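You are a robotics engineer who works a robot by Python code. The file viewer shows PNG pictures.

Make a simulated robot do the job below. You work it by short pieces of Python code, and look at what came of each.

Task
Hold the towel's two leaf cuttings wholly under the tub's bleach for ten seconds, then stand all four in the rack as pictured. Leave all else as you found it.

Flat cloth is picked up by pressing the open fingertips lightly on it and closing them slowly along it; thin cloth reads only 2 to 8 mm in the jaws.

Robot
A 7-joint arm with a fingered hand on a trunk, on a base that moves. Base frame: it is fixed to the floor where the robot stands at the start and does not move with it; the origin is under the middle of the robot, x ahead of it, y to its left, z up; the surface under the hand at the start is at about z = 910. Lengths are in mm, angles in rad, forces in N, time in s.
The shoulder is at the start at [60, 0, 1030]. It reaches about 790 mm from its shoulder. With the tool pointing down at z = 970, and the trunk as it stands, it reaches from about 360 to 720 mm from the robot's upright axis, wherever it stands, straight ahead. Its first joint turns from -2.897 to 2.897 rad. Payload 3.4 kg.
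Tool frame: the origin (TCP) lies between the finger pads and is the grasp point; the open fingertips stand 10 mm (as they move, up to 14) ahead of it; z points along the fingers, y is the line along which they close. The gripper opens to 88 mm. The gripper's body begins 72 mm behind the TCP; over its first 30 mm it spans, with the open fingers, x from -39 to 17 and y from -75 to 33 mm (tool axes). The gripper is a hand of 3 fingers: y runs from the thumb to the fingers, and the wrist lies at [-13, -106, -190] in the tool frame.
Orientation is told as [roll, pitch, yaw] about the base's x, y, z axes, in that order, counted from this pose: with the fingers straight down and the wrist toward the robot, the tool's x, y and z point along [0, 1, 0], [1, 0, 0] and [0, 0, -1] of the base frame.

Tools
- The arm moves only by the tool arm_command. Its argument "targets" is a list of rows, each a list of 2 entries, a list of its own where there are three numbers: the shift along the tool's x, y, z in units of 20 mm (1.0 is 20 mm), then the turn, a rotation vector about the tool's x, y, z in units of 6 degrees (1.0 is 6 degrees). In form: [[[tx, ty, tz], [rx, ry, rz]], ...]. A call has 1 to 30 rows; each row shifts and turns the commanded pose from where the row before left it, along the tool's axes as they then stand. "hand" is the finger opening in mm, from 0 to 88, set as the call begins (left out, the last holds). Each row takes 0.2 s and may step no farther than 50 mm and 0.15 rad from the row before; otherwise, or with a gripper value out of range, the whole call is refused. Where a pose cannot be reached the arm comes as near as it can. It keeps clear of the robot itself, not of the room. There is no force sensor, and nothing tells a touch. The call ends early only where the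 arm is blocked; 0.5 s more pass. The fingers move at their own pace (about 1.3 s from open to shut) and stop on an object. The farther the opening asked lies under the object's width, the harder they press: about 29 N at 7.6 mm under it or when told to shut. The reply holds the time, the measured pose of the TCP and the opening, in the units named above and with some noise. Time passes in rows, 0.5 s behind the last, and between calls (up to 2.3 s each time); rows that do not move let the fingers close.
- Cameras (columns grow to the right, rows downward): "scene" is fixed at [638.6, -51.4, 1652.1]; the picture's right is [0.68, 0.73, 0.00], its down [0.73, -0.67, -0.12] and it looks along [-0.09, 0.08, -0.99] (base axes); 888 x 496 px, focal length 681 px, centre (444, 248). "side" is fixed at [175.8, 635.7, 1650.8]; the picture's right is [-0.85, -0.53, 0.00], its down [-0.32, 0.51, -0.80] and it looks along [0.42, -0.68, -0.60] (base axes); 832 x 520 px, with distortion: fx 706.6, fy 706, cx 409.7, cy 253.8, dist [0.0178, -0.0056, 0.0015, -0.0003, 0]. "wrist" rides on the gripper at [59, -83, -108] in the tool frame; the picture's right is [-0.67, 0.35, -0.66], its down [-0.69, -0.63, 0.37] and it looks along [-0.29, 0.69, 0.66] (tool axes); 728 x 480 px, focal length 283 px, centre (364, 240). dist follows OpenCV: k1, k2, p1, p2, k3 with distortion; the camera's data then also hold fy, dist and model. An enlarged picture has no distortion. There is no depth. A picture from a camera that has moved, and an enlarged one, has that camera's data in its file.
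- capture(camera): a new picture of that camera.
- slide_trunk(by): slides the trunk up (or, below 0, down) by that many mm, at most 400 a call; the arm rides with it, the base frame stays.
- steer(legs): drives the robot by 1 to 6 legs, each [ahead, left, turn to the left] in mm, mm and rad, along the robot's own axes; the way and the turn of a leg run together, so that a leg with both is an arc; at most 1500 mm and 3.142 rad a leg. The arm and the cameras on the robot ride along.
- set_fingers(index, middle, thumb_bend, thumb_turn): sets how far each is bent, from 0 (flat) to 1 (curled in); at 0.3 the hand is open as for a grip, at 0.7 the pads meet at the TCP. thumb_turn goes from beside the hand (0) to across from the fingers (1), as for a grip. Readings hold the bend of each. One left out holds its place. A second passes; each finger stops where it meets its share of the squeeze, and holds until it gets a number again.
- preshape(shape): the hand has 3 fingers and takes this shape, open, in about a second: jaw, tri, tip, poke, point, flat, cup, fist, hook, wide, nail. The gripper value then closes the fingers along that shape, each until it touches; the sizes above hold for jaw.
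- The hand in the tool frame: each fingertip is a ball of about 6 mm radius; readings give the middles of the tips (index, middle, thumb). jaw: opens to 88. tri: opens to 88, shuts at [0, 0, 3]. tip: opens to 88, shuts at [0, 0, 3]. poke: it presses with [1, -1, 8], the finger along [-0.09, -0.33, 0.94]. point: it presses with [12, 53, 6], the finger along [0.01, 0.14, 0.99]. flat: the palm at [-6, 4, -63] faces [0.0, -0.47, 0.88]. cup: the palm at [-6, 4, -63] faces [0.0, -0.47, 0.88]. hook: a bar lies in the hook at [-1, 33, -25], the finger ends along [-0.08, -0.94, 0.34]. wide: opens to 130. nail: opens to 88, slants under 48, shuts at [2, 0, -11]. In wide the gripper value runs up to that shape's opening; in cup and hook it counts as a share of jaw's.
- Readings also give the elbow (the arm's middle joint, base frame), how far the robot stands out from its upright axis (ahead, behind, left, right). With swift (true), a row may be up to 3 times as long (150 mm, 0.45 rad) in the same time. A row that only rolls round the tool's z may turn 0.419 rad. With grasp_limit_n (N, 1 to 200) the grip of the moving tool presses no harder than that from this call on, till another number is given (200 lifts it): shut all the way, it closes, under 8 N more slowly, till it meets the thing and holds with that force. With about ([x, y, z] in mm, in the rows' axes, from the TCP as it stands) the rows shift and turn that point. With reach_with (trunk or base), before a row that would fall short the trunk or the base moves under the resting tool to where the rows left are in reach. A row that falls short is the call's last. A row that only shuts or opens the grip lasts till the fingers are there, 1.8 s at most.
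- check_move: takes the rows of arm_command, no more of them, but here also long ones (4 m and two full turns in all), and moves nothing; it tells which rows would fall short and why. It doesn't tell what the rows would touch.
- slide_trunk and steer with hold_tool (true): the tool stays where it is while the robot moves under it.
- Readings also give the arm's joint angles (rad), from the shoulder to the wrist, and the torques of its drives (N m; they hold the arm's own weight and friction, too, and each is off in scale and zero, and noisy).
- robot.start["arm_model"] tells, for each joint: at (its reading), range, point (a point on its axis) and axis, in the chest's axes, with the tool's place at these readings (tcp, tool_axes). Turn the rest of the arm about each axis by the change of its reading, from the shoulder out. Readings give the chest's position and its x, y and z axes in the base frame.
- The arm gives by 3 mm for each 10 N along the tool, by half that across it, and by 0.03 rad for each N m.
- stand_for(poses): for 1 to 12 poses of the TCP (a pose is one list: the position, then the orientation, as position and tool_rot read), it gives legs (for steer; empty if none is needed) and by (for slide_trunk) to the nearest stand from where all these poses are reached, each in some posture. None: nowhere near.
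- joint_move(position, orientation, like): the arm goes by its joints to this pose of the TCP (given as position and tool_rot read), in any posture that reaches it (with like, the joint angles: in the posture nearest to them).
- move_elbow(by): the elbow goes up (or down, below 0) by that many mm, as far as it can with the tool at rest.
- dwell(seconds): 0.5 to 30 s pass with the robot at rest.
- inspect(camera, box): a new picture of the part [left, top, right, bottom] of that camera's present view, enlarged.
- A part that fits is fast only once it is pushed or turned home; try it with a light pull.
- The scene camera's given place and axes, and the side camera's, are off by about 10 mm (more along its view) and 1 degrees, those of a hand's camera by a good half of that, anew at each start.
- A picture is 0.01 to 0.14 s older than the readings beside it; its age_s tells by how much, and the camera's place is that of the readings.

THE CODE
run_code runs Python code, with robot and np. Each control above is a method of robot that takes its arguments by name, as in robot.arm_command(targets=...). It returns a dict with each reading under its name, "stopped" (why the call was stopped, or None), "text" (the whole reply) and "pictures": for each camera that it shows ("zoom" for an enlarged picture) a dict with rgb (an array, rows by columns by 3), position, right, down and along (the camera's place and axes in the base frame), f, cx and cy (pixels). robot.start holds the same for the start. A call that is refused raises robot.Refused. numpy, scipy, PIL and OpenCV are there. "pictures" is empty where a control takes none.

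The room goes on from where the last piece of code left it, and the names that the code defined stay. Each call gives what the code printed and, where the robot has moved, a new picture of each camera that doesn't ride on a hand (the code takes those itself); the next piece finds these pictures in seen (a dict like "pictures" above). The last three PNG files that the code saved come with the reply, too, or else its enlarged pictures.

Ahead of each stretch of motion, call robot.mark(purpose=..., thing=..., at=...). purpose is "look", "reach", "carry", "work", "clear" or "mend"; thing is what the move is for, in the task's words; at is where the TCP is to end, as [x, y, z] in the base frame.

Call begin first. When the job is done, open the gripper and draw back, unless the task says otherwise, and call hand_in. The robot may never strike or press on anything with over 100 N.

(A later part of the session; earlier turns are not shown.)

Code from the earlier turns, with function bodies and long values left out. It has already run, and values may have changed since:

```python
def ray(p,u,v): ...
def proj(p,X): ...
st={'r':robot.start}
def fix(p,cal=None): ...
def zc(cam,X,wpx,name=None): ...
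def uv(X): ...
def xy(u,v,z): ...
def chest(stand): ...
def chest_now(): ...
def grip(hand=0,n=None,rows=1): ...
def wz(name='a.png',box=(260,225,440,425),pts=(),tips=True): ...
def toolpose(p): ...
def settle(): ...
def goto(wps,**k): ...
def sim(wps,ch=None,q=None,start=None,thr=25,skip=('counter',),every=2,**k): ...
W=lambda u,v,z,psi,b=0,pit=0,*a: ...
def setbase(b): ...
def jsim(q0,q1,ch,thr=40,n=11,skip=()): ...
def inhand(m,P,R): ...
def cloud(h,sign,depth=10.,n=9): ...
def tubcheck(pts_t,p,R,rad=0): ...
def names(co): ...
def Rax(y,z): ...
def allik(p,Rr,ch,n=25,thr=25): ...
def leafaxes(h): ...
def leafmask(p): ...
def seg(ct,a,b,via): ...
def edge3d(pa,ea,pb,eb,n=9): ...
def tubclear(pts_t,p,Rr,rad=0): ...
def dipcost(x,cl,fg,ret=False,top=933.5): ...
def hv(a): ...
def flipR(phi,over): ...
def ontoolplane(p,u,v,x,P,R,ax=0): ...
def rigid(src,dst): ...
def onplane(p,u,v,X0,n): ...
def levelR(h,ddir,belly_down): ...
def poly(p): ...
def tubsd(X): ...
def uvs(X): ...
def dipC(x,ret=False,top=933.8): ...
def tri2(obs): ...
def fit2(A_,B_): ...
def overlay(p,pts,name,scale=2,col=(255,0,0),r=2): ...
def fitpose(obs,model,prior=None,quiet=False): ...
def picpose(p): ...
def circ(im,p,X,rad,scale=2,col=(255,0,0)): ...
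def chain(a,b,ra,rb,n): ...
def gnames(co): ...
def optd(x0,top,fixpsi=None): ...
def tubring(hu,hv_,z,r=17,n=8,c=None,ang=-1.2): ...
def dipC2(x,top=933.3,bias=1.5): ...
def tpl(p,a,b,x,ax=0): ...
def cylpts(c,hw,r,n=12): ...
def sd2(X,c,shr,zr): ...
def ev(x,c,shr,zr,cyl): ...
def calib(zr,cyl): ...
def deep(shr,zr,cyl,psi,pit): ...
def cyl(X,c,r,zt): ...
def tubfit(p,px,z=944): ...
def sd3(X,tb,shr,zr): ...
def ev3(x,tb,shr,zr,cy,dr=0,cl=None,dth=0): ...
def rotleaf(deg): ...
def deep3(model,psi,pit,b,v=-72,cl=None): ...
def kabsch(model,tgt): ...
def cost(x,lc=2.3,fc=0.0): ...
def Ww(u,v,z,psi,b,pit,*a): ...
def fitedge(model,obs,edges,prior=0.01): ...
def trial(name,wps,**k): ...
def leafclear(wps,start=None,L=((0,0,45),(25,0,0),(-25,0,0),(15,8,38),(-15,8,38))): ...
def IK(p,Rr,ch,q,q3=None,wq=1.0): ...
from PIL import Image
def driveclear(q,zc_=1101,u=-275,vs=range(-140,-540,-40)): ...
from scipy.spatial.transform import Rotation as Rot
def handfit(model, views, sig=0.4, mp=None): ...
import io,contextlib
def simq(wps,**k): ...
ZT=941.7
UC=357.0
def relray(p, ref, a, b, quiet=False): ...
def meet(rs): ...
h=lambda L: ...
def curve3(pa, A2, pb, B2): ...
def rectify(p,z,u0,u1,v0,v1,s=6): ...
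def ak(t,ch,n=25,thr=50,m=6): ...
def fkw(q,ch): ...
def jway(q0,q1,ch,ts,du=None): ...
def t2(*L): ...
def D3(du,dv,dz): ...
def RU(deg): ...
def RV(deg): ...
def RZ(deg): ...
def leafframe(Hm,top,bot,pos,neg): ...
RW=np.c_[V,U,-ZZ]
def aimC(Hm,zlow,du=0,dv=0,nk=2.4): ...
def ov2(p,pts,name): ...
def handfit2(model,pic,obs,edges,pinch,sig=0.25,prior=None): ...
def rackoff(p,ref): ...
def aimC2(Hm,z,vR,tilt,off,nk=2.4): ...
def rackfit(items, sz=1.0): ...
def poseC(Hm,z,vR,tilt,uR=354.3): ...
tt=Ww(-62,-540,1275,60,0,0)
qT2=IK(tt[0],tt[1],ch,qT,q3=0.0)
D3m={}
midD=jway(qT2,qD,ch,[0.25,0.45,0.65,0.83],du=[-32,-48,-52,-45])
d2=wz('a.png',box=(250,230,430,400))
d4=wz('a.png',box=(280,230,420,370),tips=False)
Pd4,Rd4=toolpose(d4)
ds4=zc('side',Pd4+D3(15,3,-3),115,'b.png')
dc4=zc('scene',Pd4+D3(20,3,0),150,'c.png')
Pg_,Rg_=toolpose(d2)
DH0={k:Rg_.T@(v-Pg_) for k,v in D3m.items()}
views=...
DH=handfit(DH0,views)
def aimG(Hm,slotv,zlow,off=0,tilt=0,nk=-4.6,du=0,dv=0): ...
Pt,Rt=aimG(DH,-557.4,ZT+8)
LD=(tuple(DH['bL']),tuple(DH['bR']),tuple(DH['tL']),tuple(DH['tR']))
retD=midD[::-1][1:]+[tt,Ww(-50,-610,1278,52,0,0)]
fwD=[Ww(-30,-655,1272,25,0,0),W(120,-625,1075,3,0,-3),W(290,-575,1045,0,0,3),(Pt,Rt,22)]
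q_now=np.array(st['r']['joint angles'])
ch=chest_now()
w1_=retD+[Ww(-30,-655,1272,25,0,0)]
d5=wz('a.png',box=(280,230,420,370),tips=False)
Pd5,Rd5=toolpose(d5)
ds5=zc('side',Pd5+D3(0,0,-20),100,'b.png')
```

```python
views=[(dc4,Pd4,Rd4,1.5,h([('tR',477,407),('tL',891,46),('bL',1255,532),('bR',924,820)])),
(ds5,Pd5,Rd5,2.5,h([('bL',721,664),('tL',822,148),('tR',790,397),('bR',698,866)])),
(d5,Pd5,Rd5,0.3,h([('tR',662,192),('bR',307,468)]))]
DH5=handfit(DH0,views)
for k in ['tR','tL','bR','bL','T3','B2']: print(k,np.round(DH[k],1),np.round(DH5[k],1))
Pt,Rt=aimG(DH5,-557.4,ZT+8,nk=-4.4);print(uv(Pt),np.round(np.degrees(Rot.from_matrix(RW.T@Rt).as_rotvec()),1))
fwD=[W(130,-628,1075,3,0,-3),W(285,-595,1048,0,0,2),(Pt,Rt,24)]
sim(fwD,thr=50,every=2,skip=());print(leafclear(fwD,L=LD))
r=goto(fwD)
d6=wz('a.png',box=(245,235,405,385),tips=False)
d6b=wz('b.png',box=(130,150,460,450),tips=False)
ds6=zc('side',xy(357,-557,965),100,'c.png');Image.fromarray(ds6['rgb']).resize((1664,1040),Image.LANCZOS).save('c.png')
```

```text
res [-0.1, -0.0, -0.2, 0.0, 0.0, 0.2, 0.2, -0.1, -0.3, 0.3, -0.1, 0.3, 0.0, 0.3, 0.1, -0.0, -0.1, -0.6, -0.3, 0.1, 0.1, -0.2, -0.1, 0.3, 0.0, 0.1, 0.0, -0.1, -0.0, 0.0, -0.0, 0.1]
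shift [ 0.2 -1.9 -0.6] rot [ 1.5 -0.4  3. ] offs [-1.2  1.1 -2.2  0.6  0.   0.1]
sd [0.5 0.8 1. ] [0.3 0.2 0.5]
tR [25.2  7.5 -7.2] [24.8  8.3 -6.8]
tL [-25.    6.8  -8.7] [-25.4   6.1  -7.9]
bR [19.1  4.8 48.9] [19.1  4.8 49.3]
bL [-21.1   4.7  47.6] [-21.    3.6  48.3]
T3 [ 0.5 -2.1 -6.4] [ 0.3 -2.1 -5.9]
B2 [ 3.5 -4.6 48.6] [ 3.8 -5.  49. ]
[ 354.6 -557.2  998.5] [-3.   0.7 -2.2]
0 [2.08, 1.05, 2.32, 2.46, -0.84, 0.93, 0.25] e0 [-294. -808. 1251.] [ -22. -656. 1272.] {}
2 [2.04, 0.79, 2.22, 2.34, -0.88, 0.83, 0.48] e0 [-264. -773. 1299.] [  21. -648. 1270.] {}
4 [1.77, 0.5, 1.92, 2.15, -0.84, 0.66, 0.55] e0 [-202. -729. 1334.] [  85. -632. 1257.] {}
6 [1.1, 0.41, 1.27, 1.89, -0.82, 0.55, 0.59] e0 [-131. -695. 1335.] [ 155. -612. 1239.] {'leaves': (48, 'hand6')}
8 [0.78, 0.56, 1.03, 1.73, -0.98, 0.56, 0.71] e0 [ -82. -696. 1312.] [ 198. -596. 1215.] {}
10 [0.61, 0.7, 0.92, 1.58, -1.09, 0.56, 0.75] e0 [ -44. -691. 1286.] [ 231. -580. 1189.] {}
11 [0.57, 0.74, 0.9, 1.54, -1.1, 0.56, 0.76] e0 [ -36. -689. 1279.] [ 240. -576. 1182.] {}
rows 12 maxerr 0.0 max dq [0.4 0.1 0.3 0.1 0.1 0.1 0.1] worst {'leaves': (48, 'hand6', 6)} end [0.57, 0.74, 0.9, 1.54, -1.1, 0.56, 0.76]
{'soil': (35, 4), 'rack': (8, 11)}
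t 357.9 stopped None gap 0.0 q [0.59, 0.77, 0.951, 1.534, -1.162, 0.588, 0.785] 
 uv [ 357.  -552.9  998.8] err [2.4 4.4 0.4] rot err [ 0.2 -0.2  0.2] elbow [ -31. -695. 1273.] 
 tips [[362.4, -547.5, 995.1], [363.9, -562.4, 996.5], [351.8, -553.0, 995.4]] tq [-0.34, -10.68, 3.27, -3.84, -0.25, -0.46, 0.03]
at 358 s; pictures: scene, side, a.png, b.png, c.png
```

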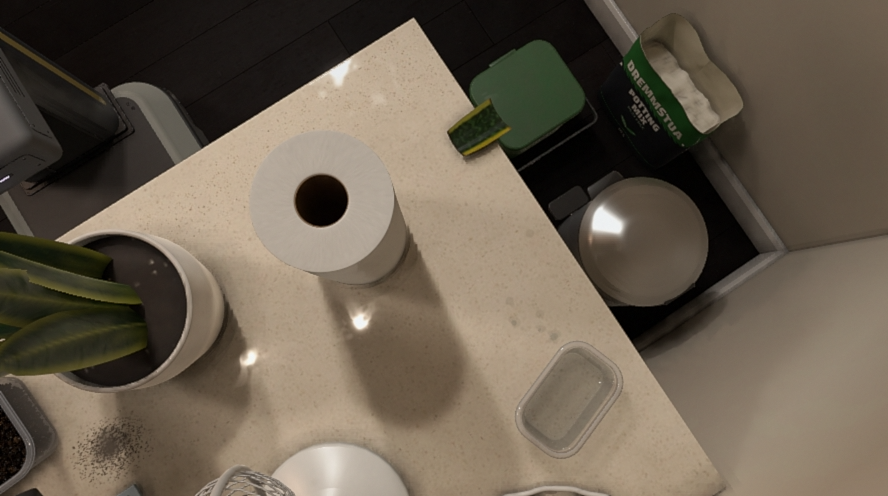

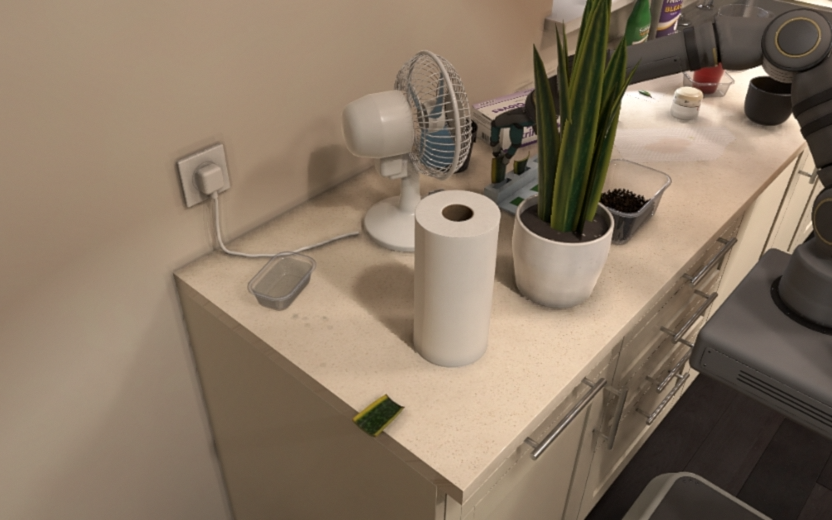

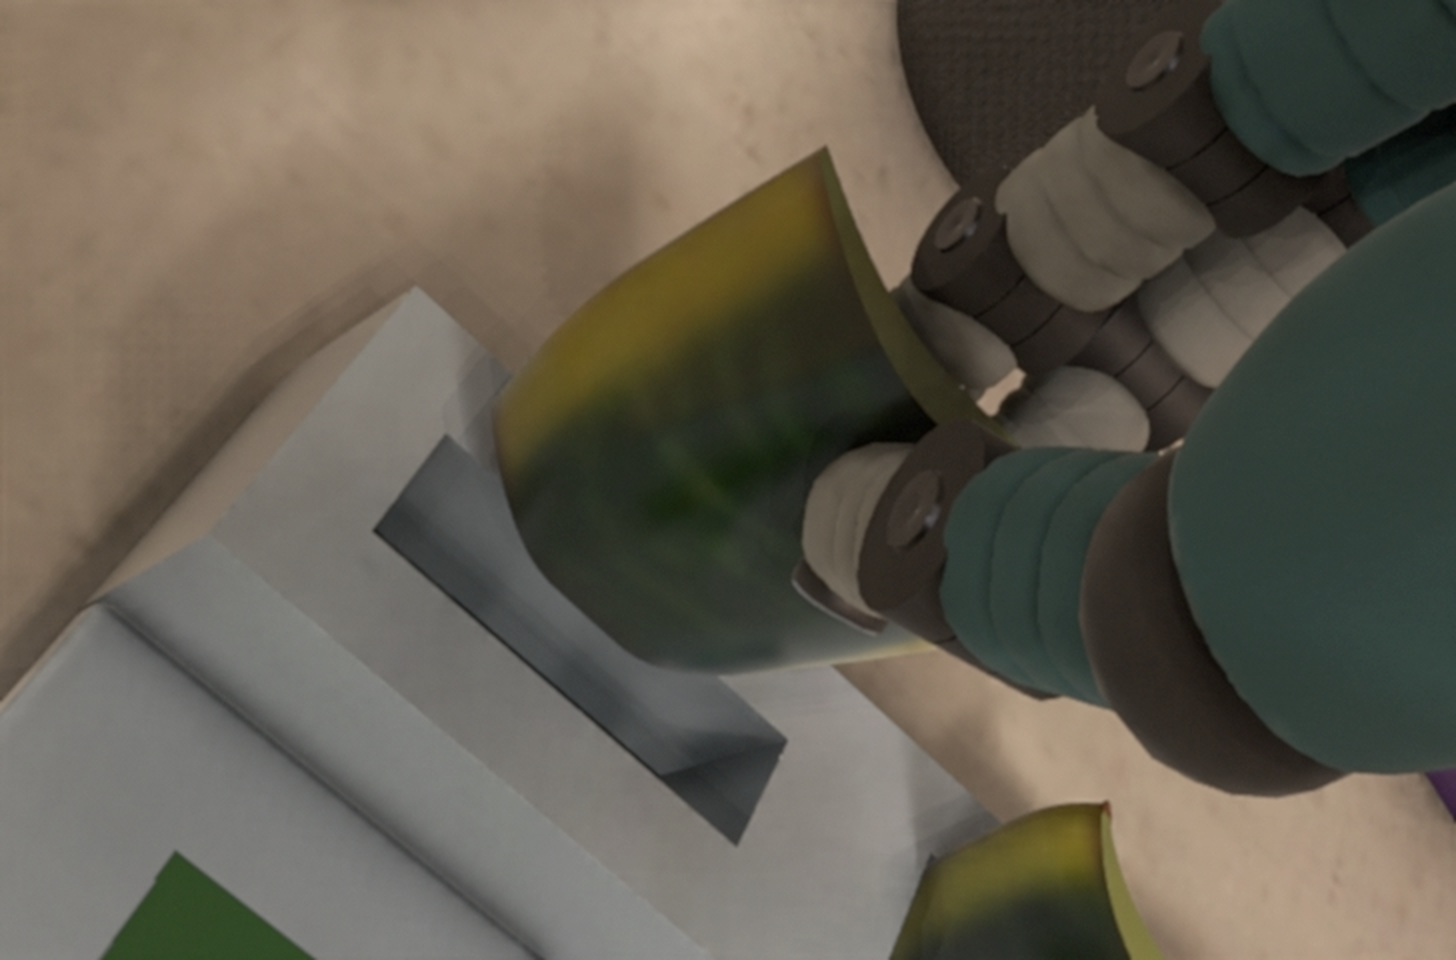

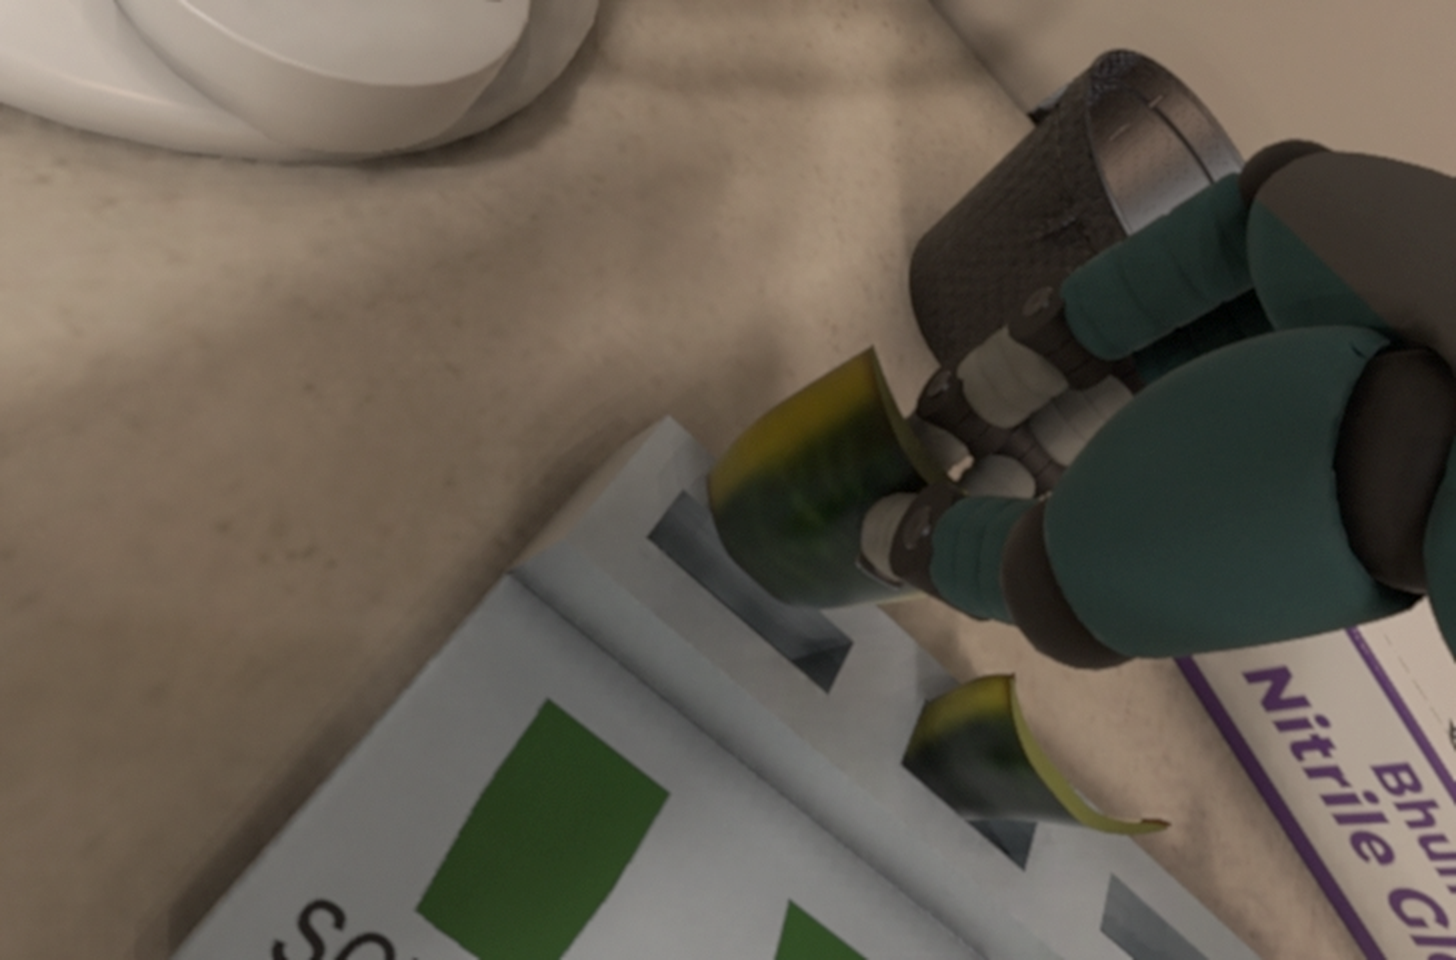

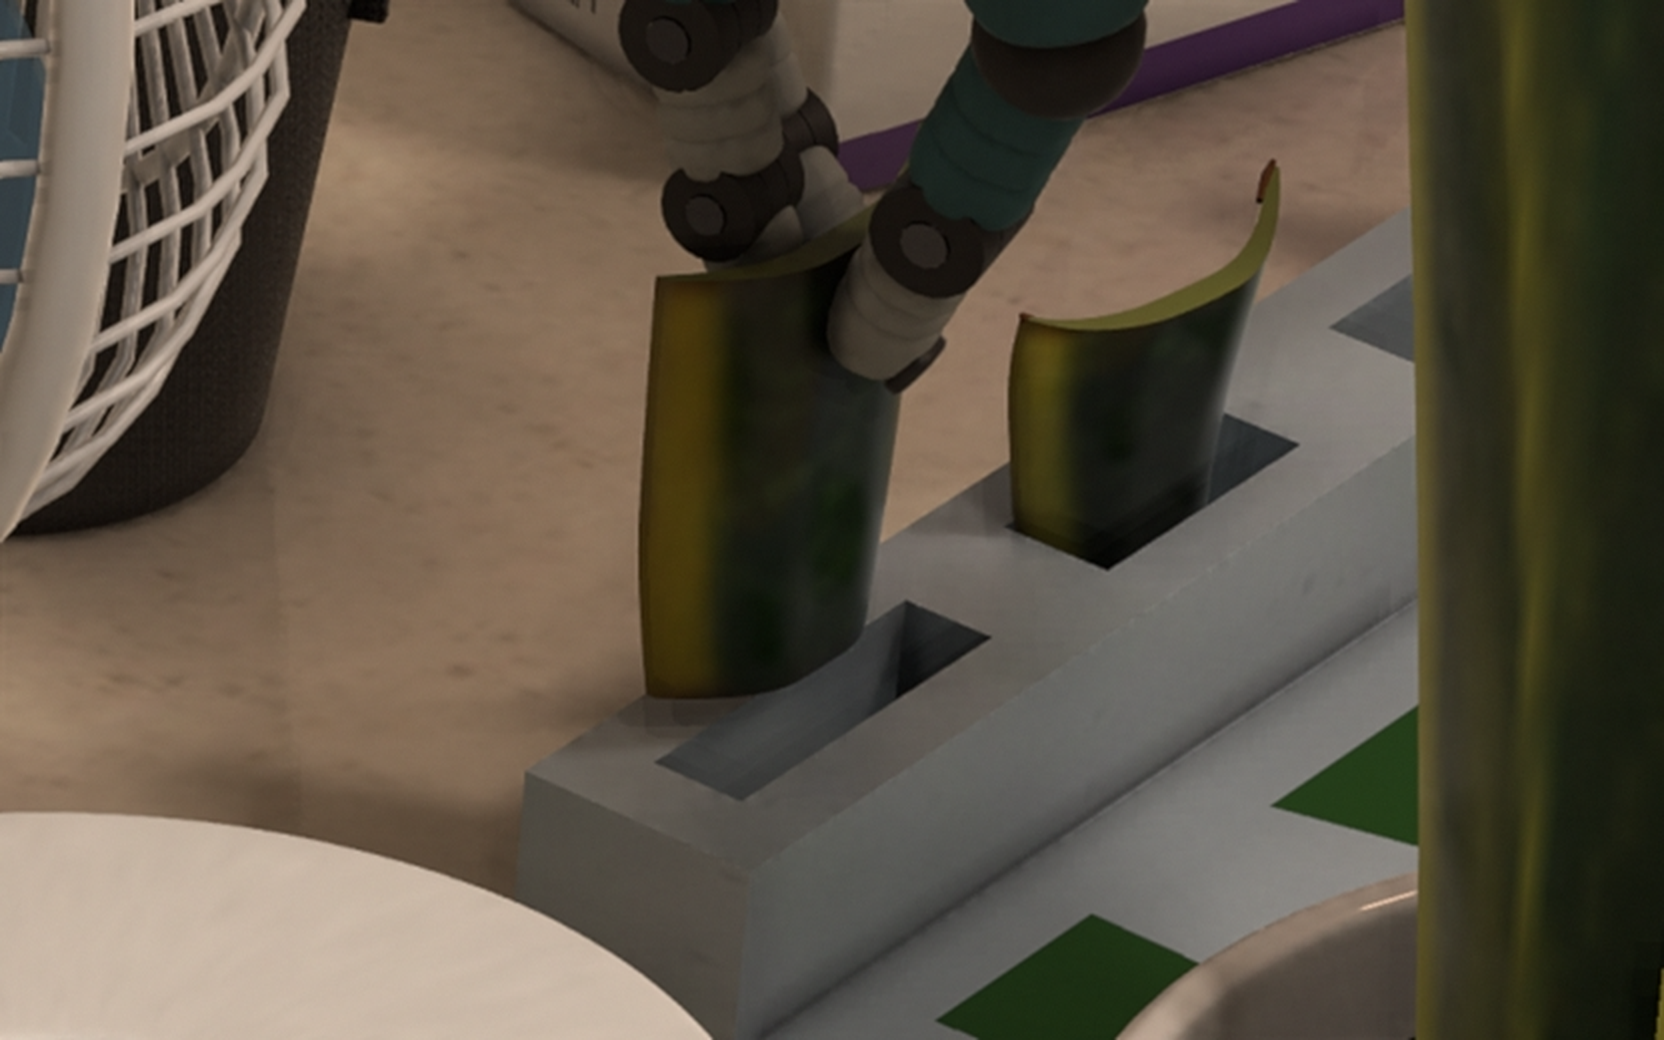

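```python
Pd6,Rd6=toolpose(d6)
refW6=[('s1FL',446,434),('s1NL',373,530),('s1FR',788,741),('s1NR',737,847),('tFL',416,286),('tNL',209,537)]
s2m,m2s,Rm=rackfit([(d6,refW6),(d6b,[('s2NL',902,763),('s2NR',1025,869),('s3FL',1113,874),('s3NL',1101,928)])])
for k in ['tR','bR','bL','B2','B3','L2','R2','T3']: print(k,uv(s2m(Pd6+Rd6@DH5[k])),np.round(np.array(proj(fix(d6),Pd6+Rd6@DH5[k]))*2))
refS6=h([('s1FL',655,762),('s1NL',742,799),('s1FR',906,600),('s1NR',991,636),('tFL',526,772),('tNL',752,873),('s2NL',1108,569),('s2NR',1299,443)])
for i,(k,a,b) in enumerate([('tR',(657,277),(826,146)),('bR',(648,694),(496,405))]):
    o,d=ray(fix(d6),b[0]/2,b[1]/2);o2=s2m(o);d2_=Rm.T@d/np.linalg.norm(d)
    X,e=meet([relray(ds6,refS6,a[0]/2,a[1]/2,i>0),(o2,d2_)]);print(k,uv(X),e)
```

```text
rack off [-0.9  0.5  1. ] rot [ 0.1 -0.1  0.3] rms 0.11
tR [ 365.1 -528.3 1005.3] [824. 148.]
bR [ 364.9 -533.3  949. ] [496. 401.]
bL [ 365.1 -573.5  949.5] [788. 660.]
B2 [ 355.6 -549.   948.6] [562. 584.]
B3 [ 355.2 -556.9  948.6] [619. 640.]
L2 [ 364.7 -577.2  971.7] [956. 643.]
R2 [ 365.  -529.3  969.8] [583. 305.]
T3 [ 355.8 -553.1 1003.5] [982. 460.]
off [1.  0.1 0.6] spread [0.1 0.1 0.1]
tR [ 365.2 -528.2 1005.9] [0.26, 0.26]
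bR [ 364.7 -533.3  949.6] [0.44, 0.44]
at 358 s; pictures: none, as the robot has not moved
```

```python
Pc,Rcur=settle()
tg=Pc+D3(-3.5,-4.1,-5.0)
robot.mark(purpose='carry',thing='square leaf cutting',at=[float(x) for x in tg])
r=goto([(tg,RZ(0.3)@Rcur,4)])
d7=wz('a.png',box=(245,235,405,385),tips=False)
ds7=zc('side',xy(357,-557,950),70,'c.png');Image.fromarray(ds7['rgb']).resize((1664,1040),Image.LANCZOS).save('c.png')
```

```text
t 359.2 stopped None gap 0.0 q [0.609, 0.761, 0.946, 1.56, -1.166, 0.567, 0.791] 
 uv [ 353.5 -559.4  994.1] err [ 0.  -2.4  0.3] rot err [-0.1  0.  -0.3] elbow [ -38. -699. 1276.] 
 tips [[358.9, -554.0, 990.4], [360.4, -568.8, 991.8], [348.3, -559.4, 990.6]] tq [0.11, -9.76, 3.27, -4.28, -0.17, -0.39, -0.03]
at 359 s; pictures: scene, side, a.png, c.png
```

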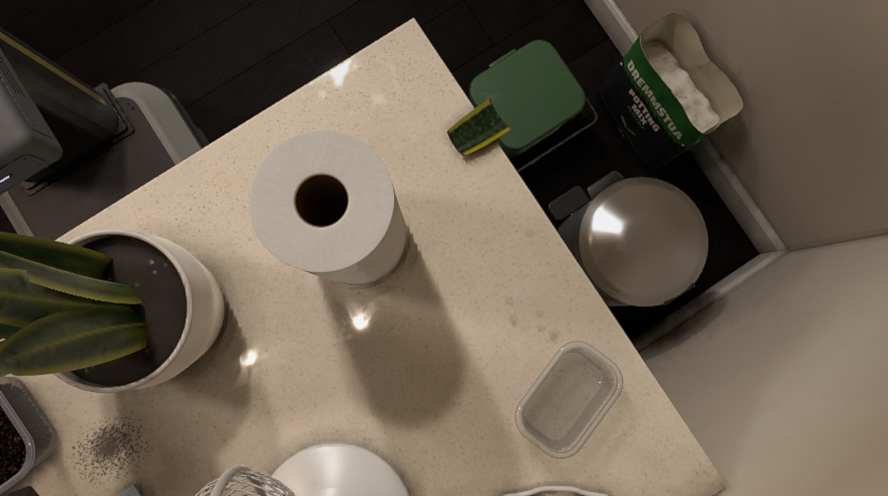

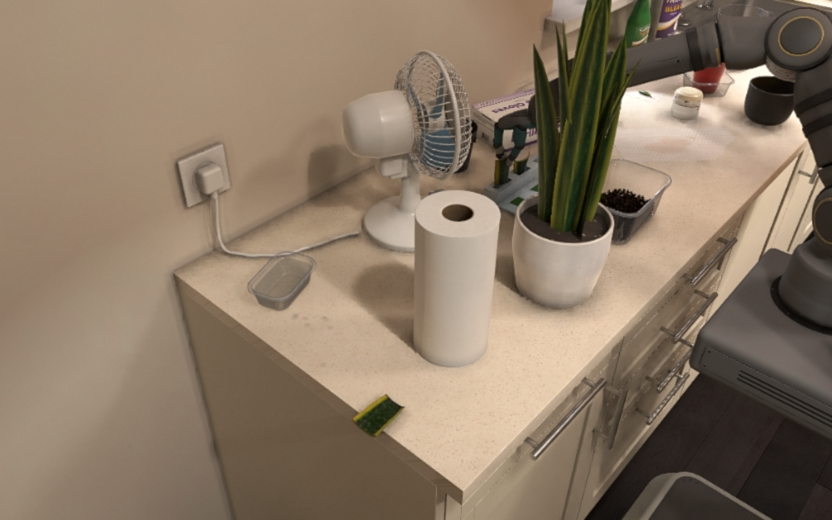

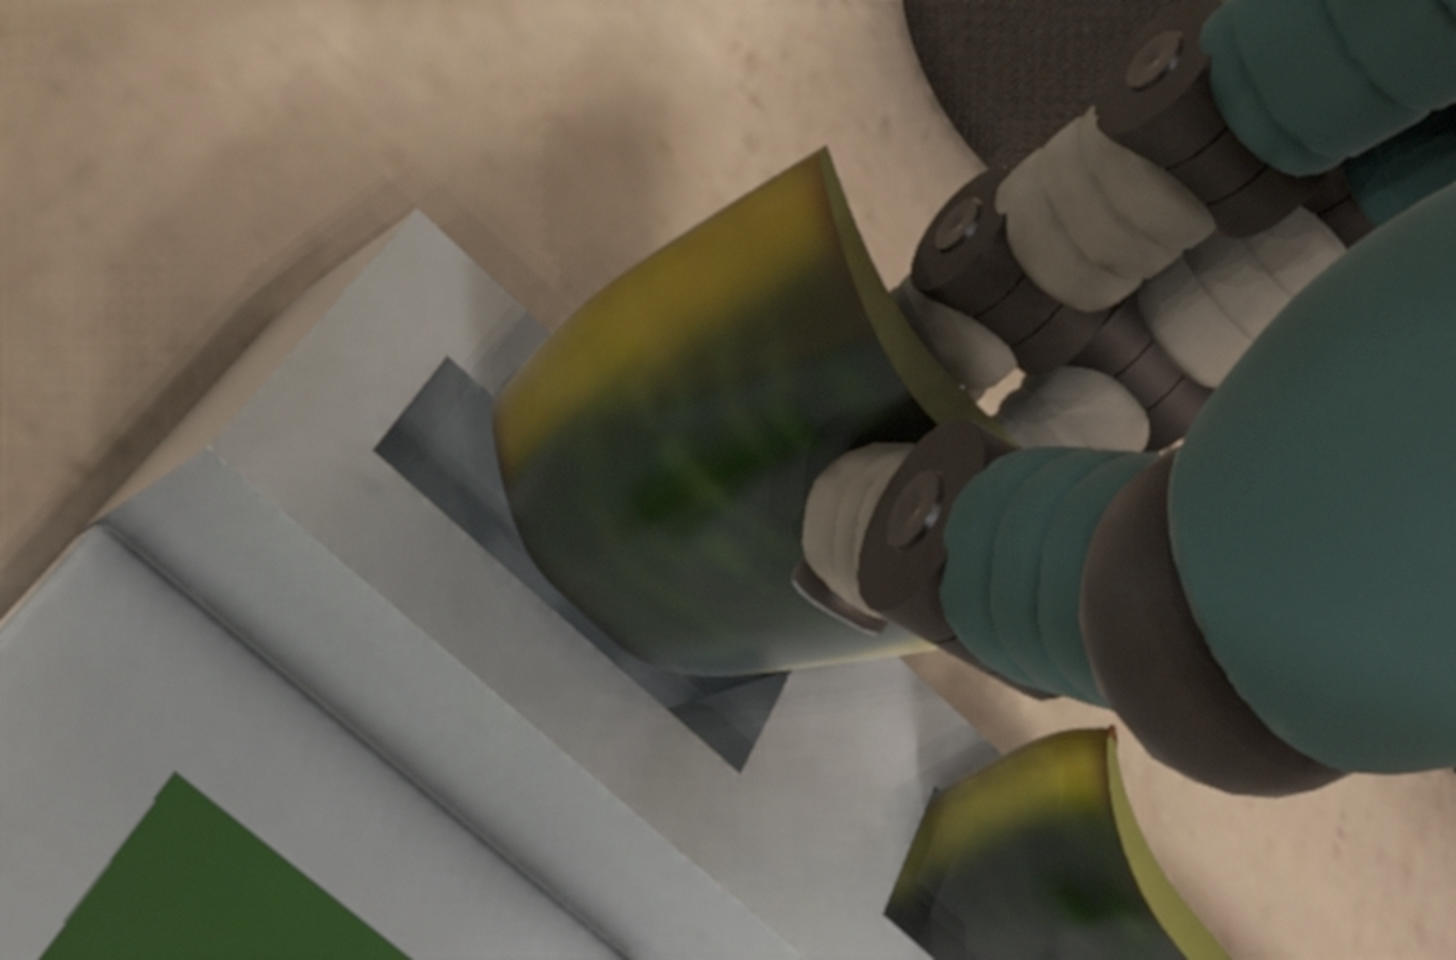

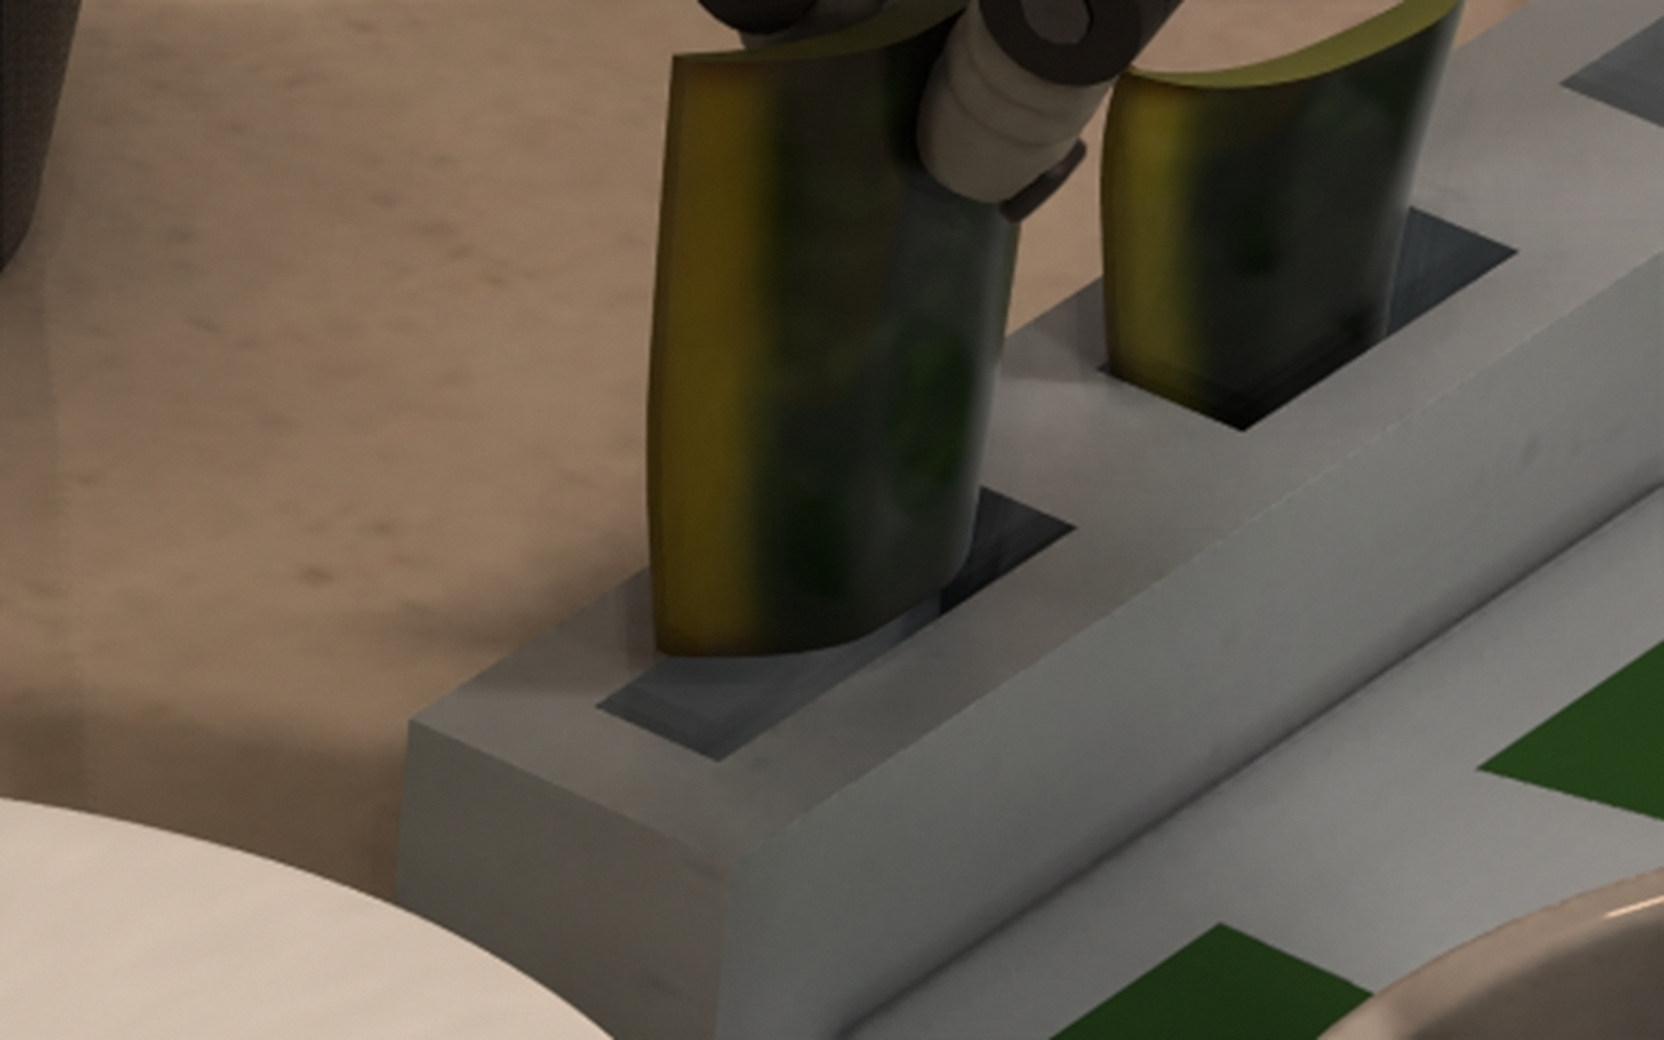

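```python
Pd7,Rd7=toolpose(d7)
s2m,m2s,Rm=rackfit([(d7,[('s1FL',447,356),('s1NL',373,450),('s1NR',741,772),('tFL',417,209),('tNL',208,448),('s2NL',883,914),('s2FL',936,787)])])
for k in ['tR','bR','bL','B2','B3','L2','R2']: print(k,uv(s2m(Pd7+Rd7@DH5[k])))
refS7=h([('s1FL',595,706),('s1NL',718,761),('s1NR',1077,527),('tFL',410,722),('s2NL',1243,431),('s2NR',1519,251)])
for i,(k,a,b) in enumerate([('tR',(673,56),(826,146)),('bR',(660,653),(496,405))]):
    o,d=ray(fix(d7),b[0]/2,b[1]/2);o2=s2m(o);d2_=Rm.T@d/np.linalg.norm(d)
    X,e=meet([relray(ds7,refS7,a[0]/2,a[1]/2,i>0),(o2,d2_)]);print(k,uv(X),e)
```

```text
rack off [-0.9 -0.5  0.7] rot [ 0.  -0.1  0.2] rms 0.04
tR [ 361.5 -533.9 1001. ]
bR [ 361.2 -538.9  944.6]
bL [ 361.5 -579.1  945.1]
B2 [ 352.  -554.6  944.2]
B3 [ 351.6 -562.5  944.2]
L2 [ 361.1 -582.8  967.3]
R2 [ 361.3 -534.9  965.5]
off [1.1 0.1 0.6] spread [0.1 0.1 0.1]
tR [ 361.9 -533.9 1001.1] [0.16, 0.16]
bR [ 361.3 -539.1  944.5] [0.26, 0.26]
at 359 s; pictures: none, as the robot has not moved
```

```python
Pc,Rcur=settle()
tg=Pc+D3(0.6,1.9,-25.6)
robot.mark(purpose='work',thing='square leaf cutting',at=[float(x) for x in tg])
r=goto([(Pc+D3(0.2,0.6,-6),Rcur,3),(Pc+D3(0.4,1.8,-14),Rcur,4),(tg,Rcur,4)])
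d8=wz('a.png',box=(245,235,405,385),tips=False)
ds8=zc('side',xy(357,-557,950),70,'c.png');Image.fromarray(ds8['rgb']).resize((1664,1040),Image.LANCZOS).save('c.png')
print(st['r']['fingertips'])
```

```text
t 361.1 stopped None gap 0.0 q [0.562, 0.782, 0.874, 1.58, -1.229, 0.511, 0.866] 
 uv [ 352.8 -557.1  969.5] err [-1.4  0.3  1. ] rot err [ 0.1 -0.1 -0.1] elbow [ -26. -692. 1270.] 
 tips [[358.2, -551.7, 965.8], [359.8, -565.3, 965.6], [346.1, -557.0, 966.0]] tq [-0.5, -9.97, 3.24, -3.67, -0.21, -0.5, 0.05]
[[5.1, 5.4, 4.1], [-8.5, 6.5, 4.2], [0.3, -6.8, 3.1]]
at 361 s; pictures: scene, side, a.png, c.png
```

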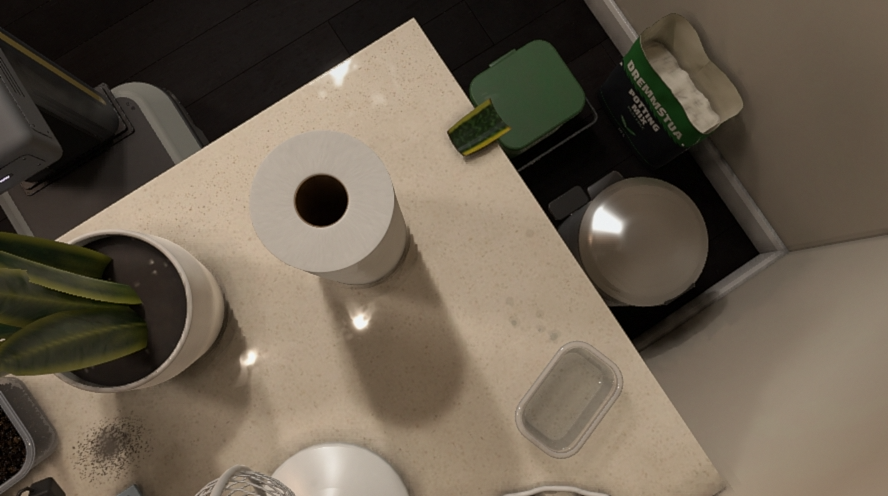

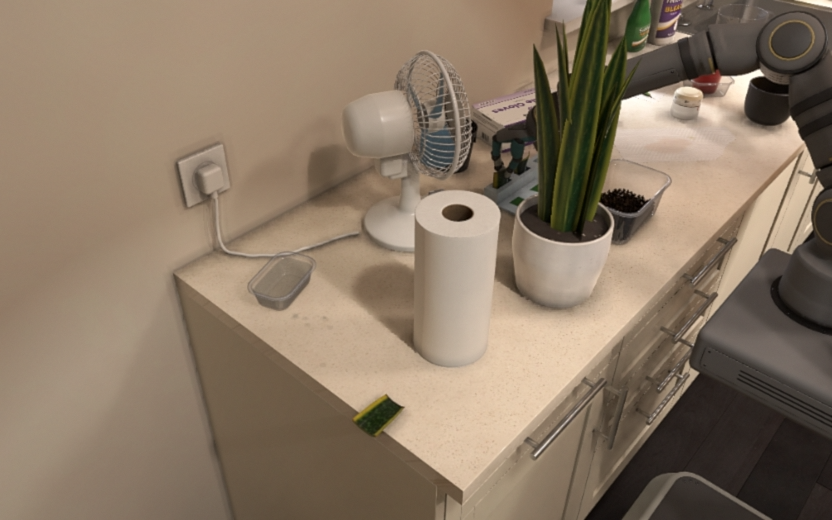

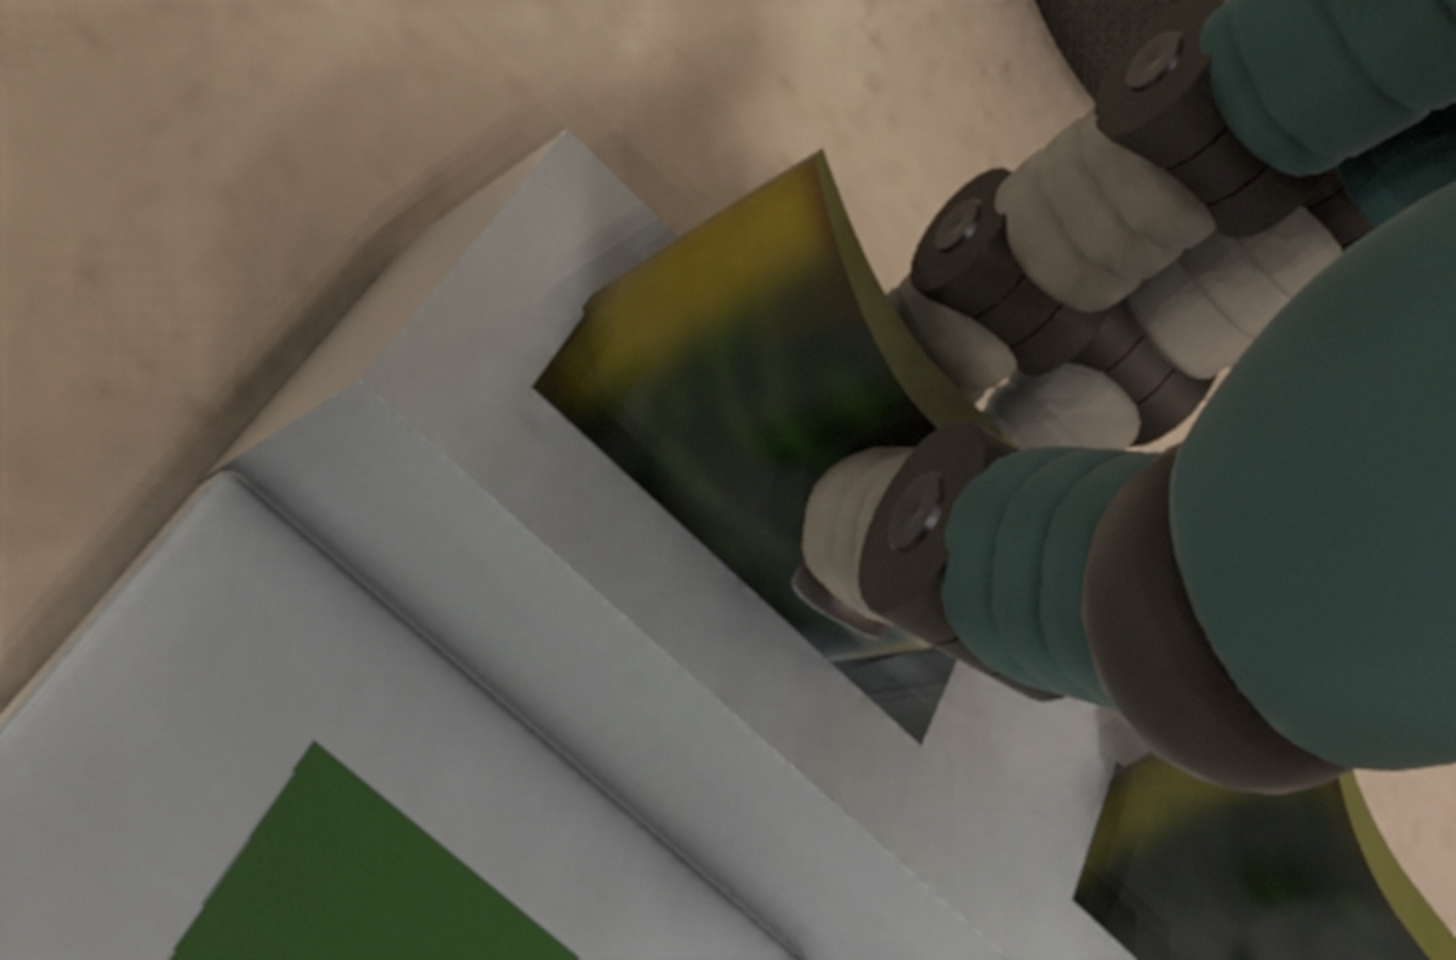

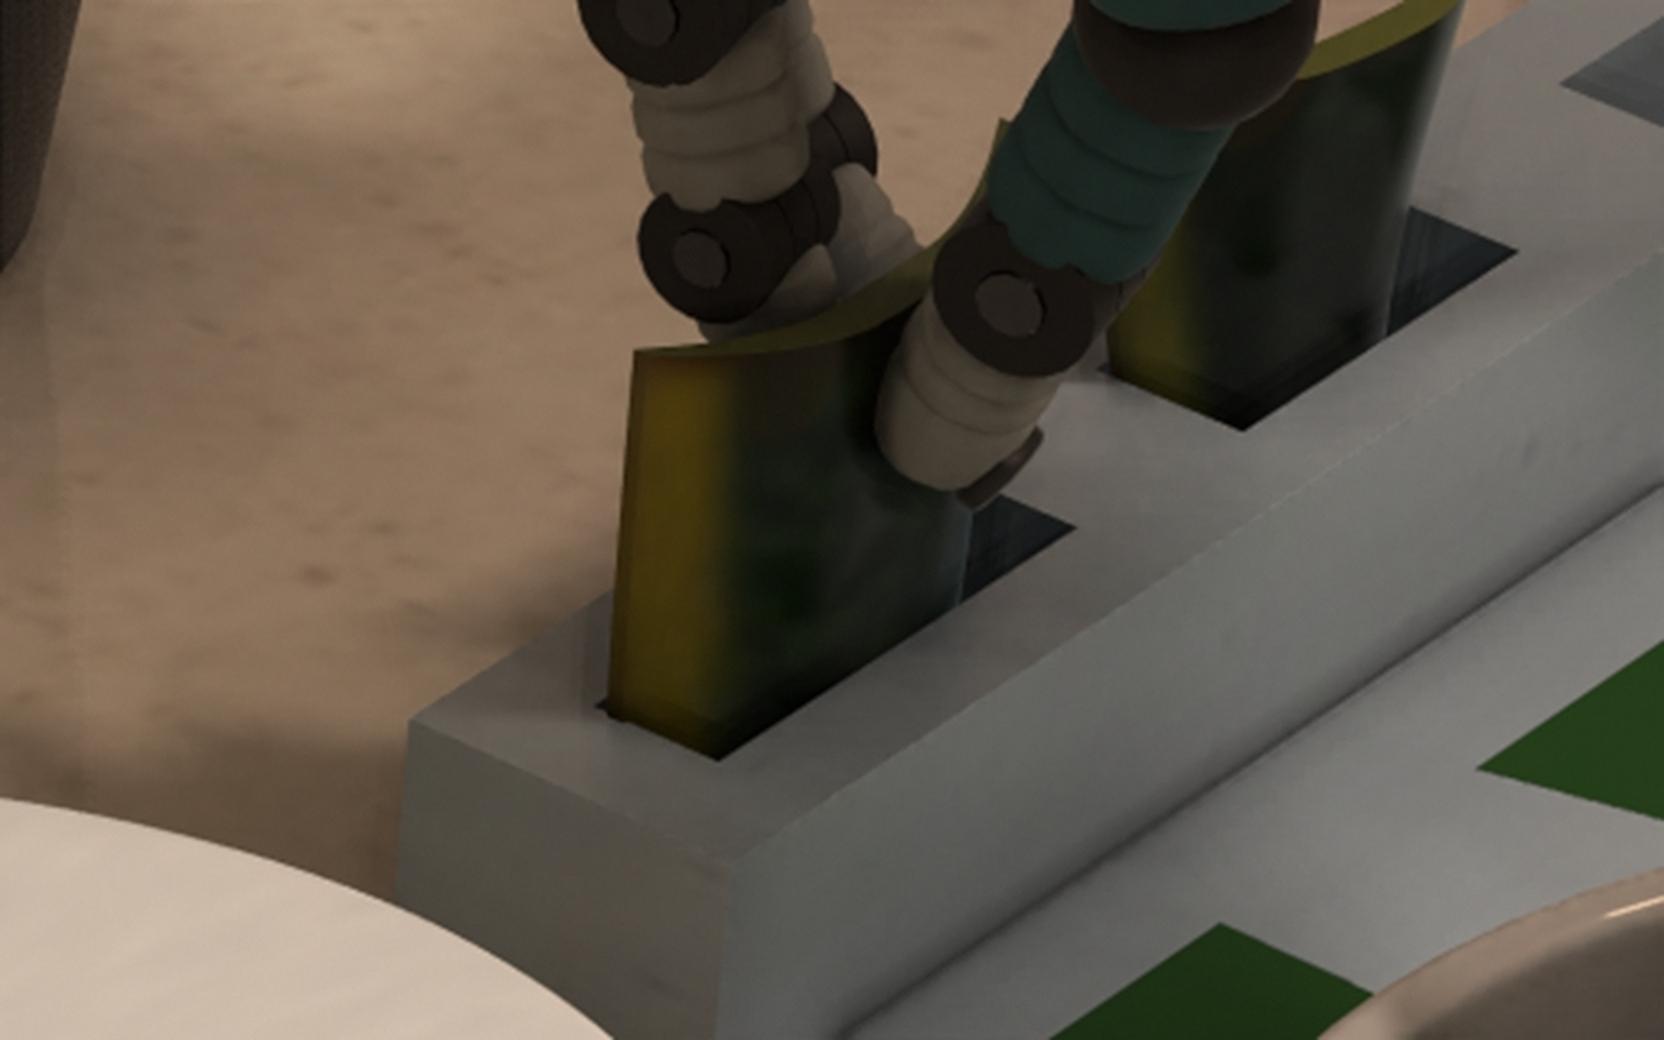

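```python
Pc,Rcur=settle()
ch=chest_now()
backA=[(Pc+D3(0,0,30),Rcur,18),W(285,-595,1048,0,0,2),W(130,-628,1070,8,0,-3),Ww(-22,-630,1255,38,0,0),Ww(-32,-560,1258,58,0,0)]
sim(backA,thr=50,every=3,skip=())
import io
def simend(wps,**k):
    b=io.StringIO()
    with contextlib.redirect_stdout(b): sim(wps,every=100,skip=(),thr=50,**k)
    L=b.getvalue().strip().split('\n')[-1];return np.array(eval(L.split('end ')[-1]))
qe=simend(backA);print(qe,driveclear(qe,zc_=1102,u=-270,vs=range(-610,-130,30)))
chL=chest((-270,-140,1102));setbase((-270,-140,1102))
tA=W(149,58,914,90,0,-86,25)
o=ak(tA,chL,m=8)
setbase((-268.2,-609.6,1102))
```

```text
0 [0.58, 0.76, 0.9, 1.58, -1.21, 0.52, 0.85] e0 [ -30. -693. 1274.] [ 237. -577. 1161.] {}
3 [0.88, 0.53, 1.12, 1.78, -0.98, 0.57, 0.71] e0 [ -93. -701. 1318.] [ 187. -601. 1222.] {'leaves': (49, 'hand6')}
6 [1.83, 0.42, 1.92, 2.15, -0.66, 0.58, 0.36] e0 [-203. -710. 1343.] [  87. -637. 1254.] {}
9 [2.1, 0.79, 2.25, 2.39, -0.72, 0.75, 0.2] e0 [-272. -770. 1299.] [  13. -646. 1261.] {}
12 [2.01, 1.01, 2.33, 2.53, -0.67, 0.83, 0.0] e0 [-275. -808. 1260.] [ -24. -622. 1255.] {}
15 [1.75, 0.96, 2.38, 2.53, -0.58, 0.79, -0.04] e0 [-221. -808. 1272.] [ -32. -560. 1258.] {'pot': (41, 'hand10'), 'leaves': (25, 'hand9')}
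rows 16 maxerr 0.0 max dq [0.4 0.1 0.3 0.1 0.1 0.1 0.2] worst {'leaves': (23, 'hand9', 14), 'pot': (40, 'hand10', 14)} end [1.75, 0.96, 2.38, 2.53, -0.58, 0.79, -0.04]
[ 1.8  1.   2.4  2.5 -0.6  0.8 -0. ] {'pot': (40, 'hand10', -580), 'leaves': (16, 'hand5', -550), 'roll': (63, 'hand9', -370)}
   0.41 [-1.02, 1.21, -0.44, 0.99, -0.19, 1.6, -0.8] {} [-64.0, 69.0, 1166.0]
   0.41 [-1.01, 1.2, -0.41, 0.99, -0.22, 1.6, -0.78] {} [-62.0, 67.0, 1167.0]
   0.41 [-1.0, 1.2, -0.41, 0.99, -0.22, 1.6, -0.78] {} [-61.0, 67.0, 1167.0]
   0.39 [-0.93, 1.18, -0.25, 0.99, -0.36, 1.62, -0.72] {} [-50.0, 57.0, 1172.0]
   0.35 [-1.3, 1.51, -1.21, 0.99, 0.53, 1.66, -1.14] {} [-110.0, 103.0, 1105.0]
   0.32 [-0.74, 1.16, 0.11, 0.99, -0.65, 1.69, -0.59] {} [-25.0, 33.0, 1174.0]
   0.3 [-0.69, 1.17, 0.2, 0.99, 2.42, -1.71, 2.58] {} [-19.0, 27.0, 1173.0]
   0.28 [-0.66, 1.18, 0.26, 0.99, 2.37, -1.73, 2.6] {} [-15.0, 23.0, 1171.0]
at 361 s; pictures: none, as the robot has not moved
```

```python
backA=[(Pc+D3(0,0,30),Rcur,18),W(285,-595,1048,0,0,2),W(130,-632,1072,8,0,-3),Ww(-26,-660,1268,36,0,0),Ww(-52,-640,1278,58,0,0)]
simq(backA)
qe=simend(backA);print(np.round(qe,2).tolist(),driveclear(qe,zc_=1102,u=-270,vs=range(-610,-130,30)))
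setbase((-270,-140,1102))
st0=fkw(qe,chL);print(uv(st0[0]))
for wA in ([W(70,10,1080,72,0,-25),W(135,60,1000,86,0,-62),W(149,66,935,90,0,-82),tA],):
    sim(wA,ch=chL,q=qe,start=st0,thr=50,every=2,skip=())
setbase((-268.2,-609.6,1102))
```

```text
15 [1.98, 1.26, 2.42, 2.54, -0.53, 1.09, -0.26] e0 [-283. -838. 1206.] [ -52. -640. 1278.] {}
    rows 16 maxerr 0.0 max dq [0.4 0.1 0.3 0.1 0.1 0.1 0.2] worst {'pot': (64, 'hand6', 0), 'leaves': (49, 'hand6', 3), 'fan': (67, 'hand6', 0), 'rack': (54, 'hand10', 0)} end [1.98, 1.26, 2.42, 2.54, -0.53, 1.09, -0.26]
[1.98, 1.26, 2.42, 2.54, -0.53, 1.09, -0.26] {'leaves': (34, 'hand5', -460), 'pot': (68, 'hand10', -490)}
[  -5.6  -75.9 1090.6]
0 [1.9, 1.15, 2.4, 2.49, -0.53, 1.07, -0.25] e0 [-261. -363. 1231.] [ -35. -154. 1284.] {}
2 [1.55, 0.76, 2.21, 2.23, -0.5, 1.09, -0.3] e0 [-177. -305. 1305.] [  31.  -72. 1295.] {}
4 [1.03, 0.44, 1.74, 1.94, -0.39, 1.17, -0.44] e0 [-126. -213. 1340.] [  87.   10. 1289.] {}
6 [0.37, 0.53, 1.23, 1.73, -0.59, 1.34, -0.37] e0 [ -65. -162. 1320.] [ 119.   81. 1254.] {}
8 [-0.01, 0.78, 1.0, 1.47, -0.8, 1.57, -0.35] e0 [ -14. -109. 1275.] [ 146.  150. 1206.] {}
10 [-0.27, 1.0, 0.84, 1.23, -0.97, 1.75, -0.39] e0 [   8.  -54. 1222.] [ 159.  206. 1135.] {}
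12 [-0.45, 1.23, 0.7, 1.01, -1.09, 1.86, -0.44] e0 [  10.   -9. 1164.] [ 162.  240. 1051.] {}
13 [-0.47, 1.27, 0.67, 0.99, -1.11, 1.87, -0.44] e0 [  10.   -5. 1154.] [ 162.  240. 1033.] {}
rows 14 maxerr 0.0 max dq [0.4 0.2 0.3 0.2 0.1 0.1 0.1] worst {} end [-0.47, 1.27, 0.67, 0.99, -1.11, 1.87, -0.44]
at 361 s; pictures: none, as the robot has not moved
```

```python
robot.mark(purpose='clear',thing='square leaf cutting',at=[float(x) for x in backA[-1][0]])
r=grip(20,None,1)
r=goto(backA)
ds9=zc('side',xy(357,-585,950),120,'c.png');Image.fromarray(ds9['rgb']).resize((1664,1040),Image.LANCZOS).save('c.png')
qe=np.array(st['r']['joint angles']);print(driveclear(qe,zc_=1102,u=-270,vs=range(-610,-130,30)))
```

```text
t 362.5 pos [635.8, -447.7, 969.2] rot [0.012, -0.056, -0.141] gap 21.6 stopped None 
 q [0.562, 0.782, 0.874, 1.58, -1.229, 0.51, 0.867] elbow [235.9, -515.0, 1268.6] base [16.4, -388.5, -0.181] trunk [-574.0, 16.0]
[[4.5, 15.9, 3.3], [-8.4, 16.2, 3.0], [0.2, -16.8, 1.9]] [0.62, 0.61, 0.6, 1.0] [array([ 367.6, -551.9,  966.8]), array([ 368.4, -564.7,  967. ]), array([ 335.1, -557.4,  966.4])]
t 367.0 stopped None gap 21.7 q [1.922, 1.297, 2.398, 2.536, -0.593, 1.122, -0.216] 
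 uv [  -5.3 -544.7 1088.2] err [ 1.6 -1.5  0.2] rot err [-0.1  0.   0.2] elbow [-275. -845. 1197.] 
 tips [[-0.6, -528.6, 1085.5], [10.4, -535.3, 1085.2], [-14.3, -558.9, 1086.3]] tq [-0.35, -4.9, 2.58, -3.78, 0.05, -0.51, 0.04]
{'leaves': (33, 'hand5', -460), 'pot': (65, 'hand10', -490)}
at 367 s; pictures: scene, side, c.png
```

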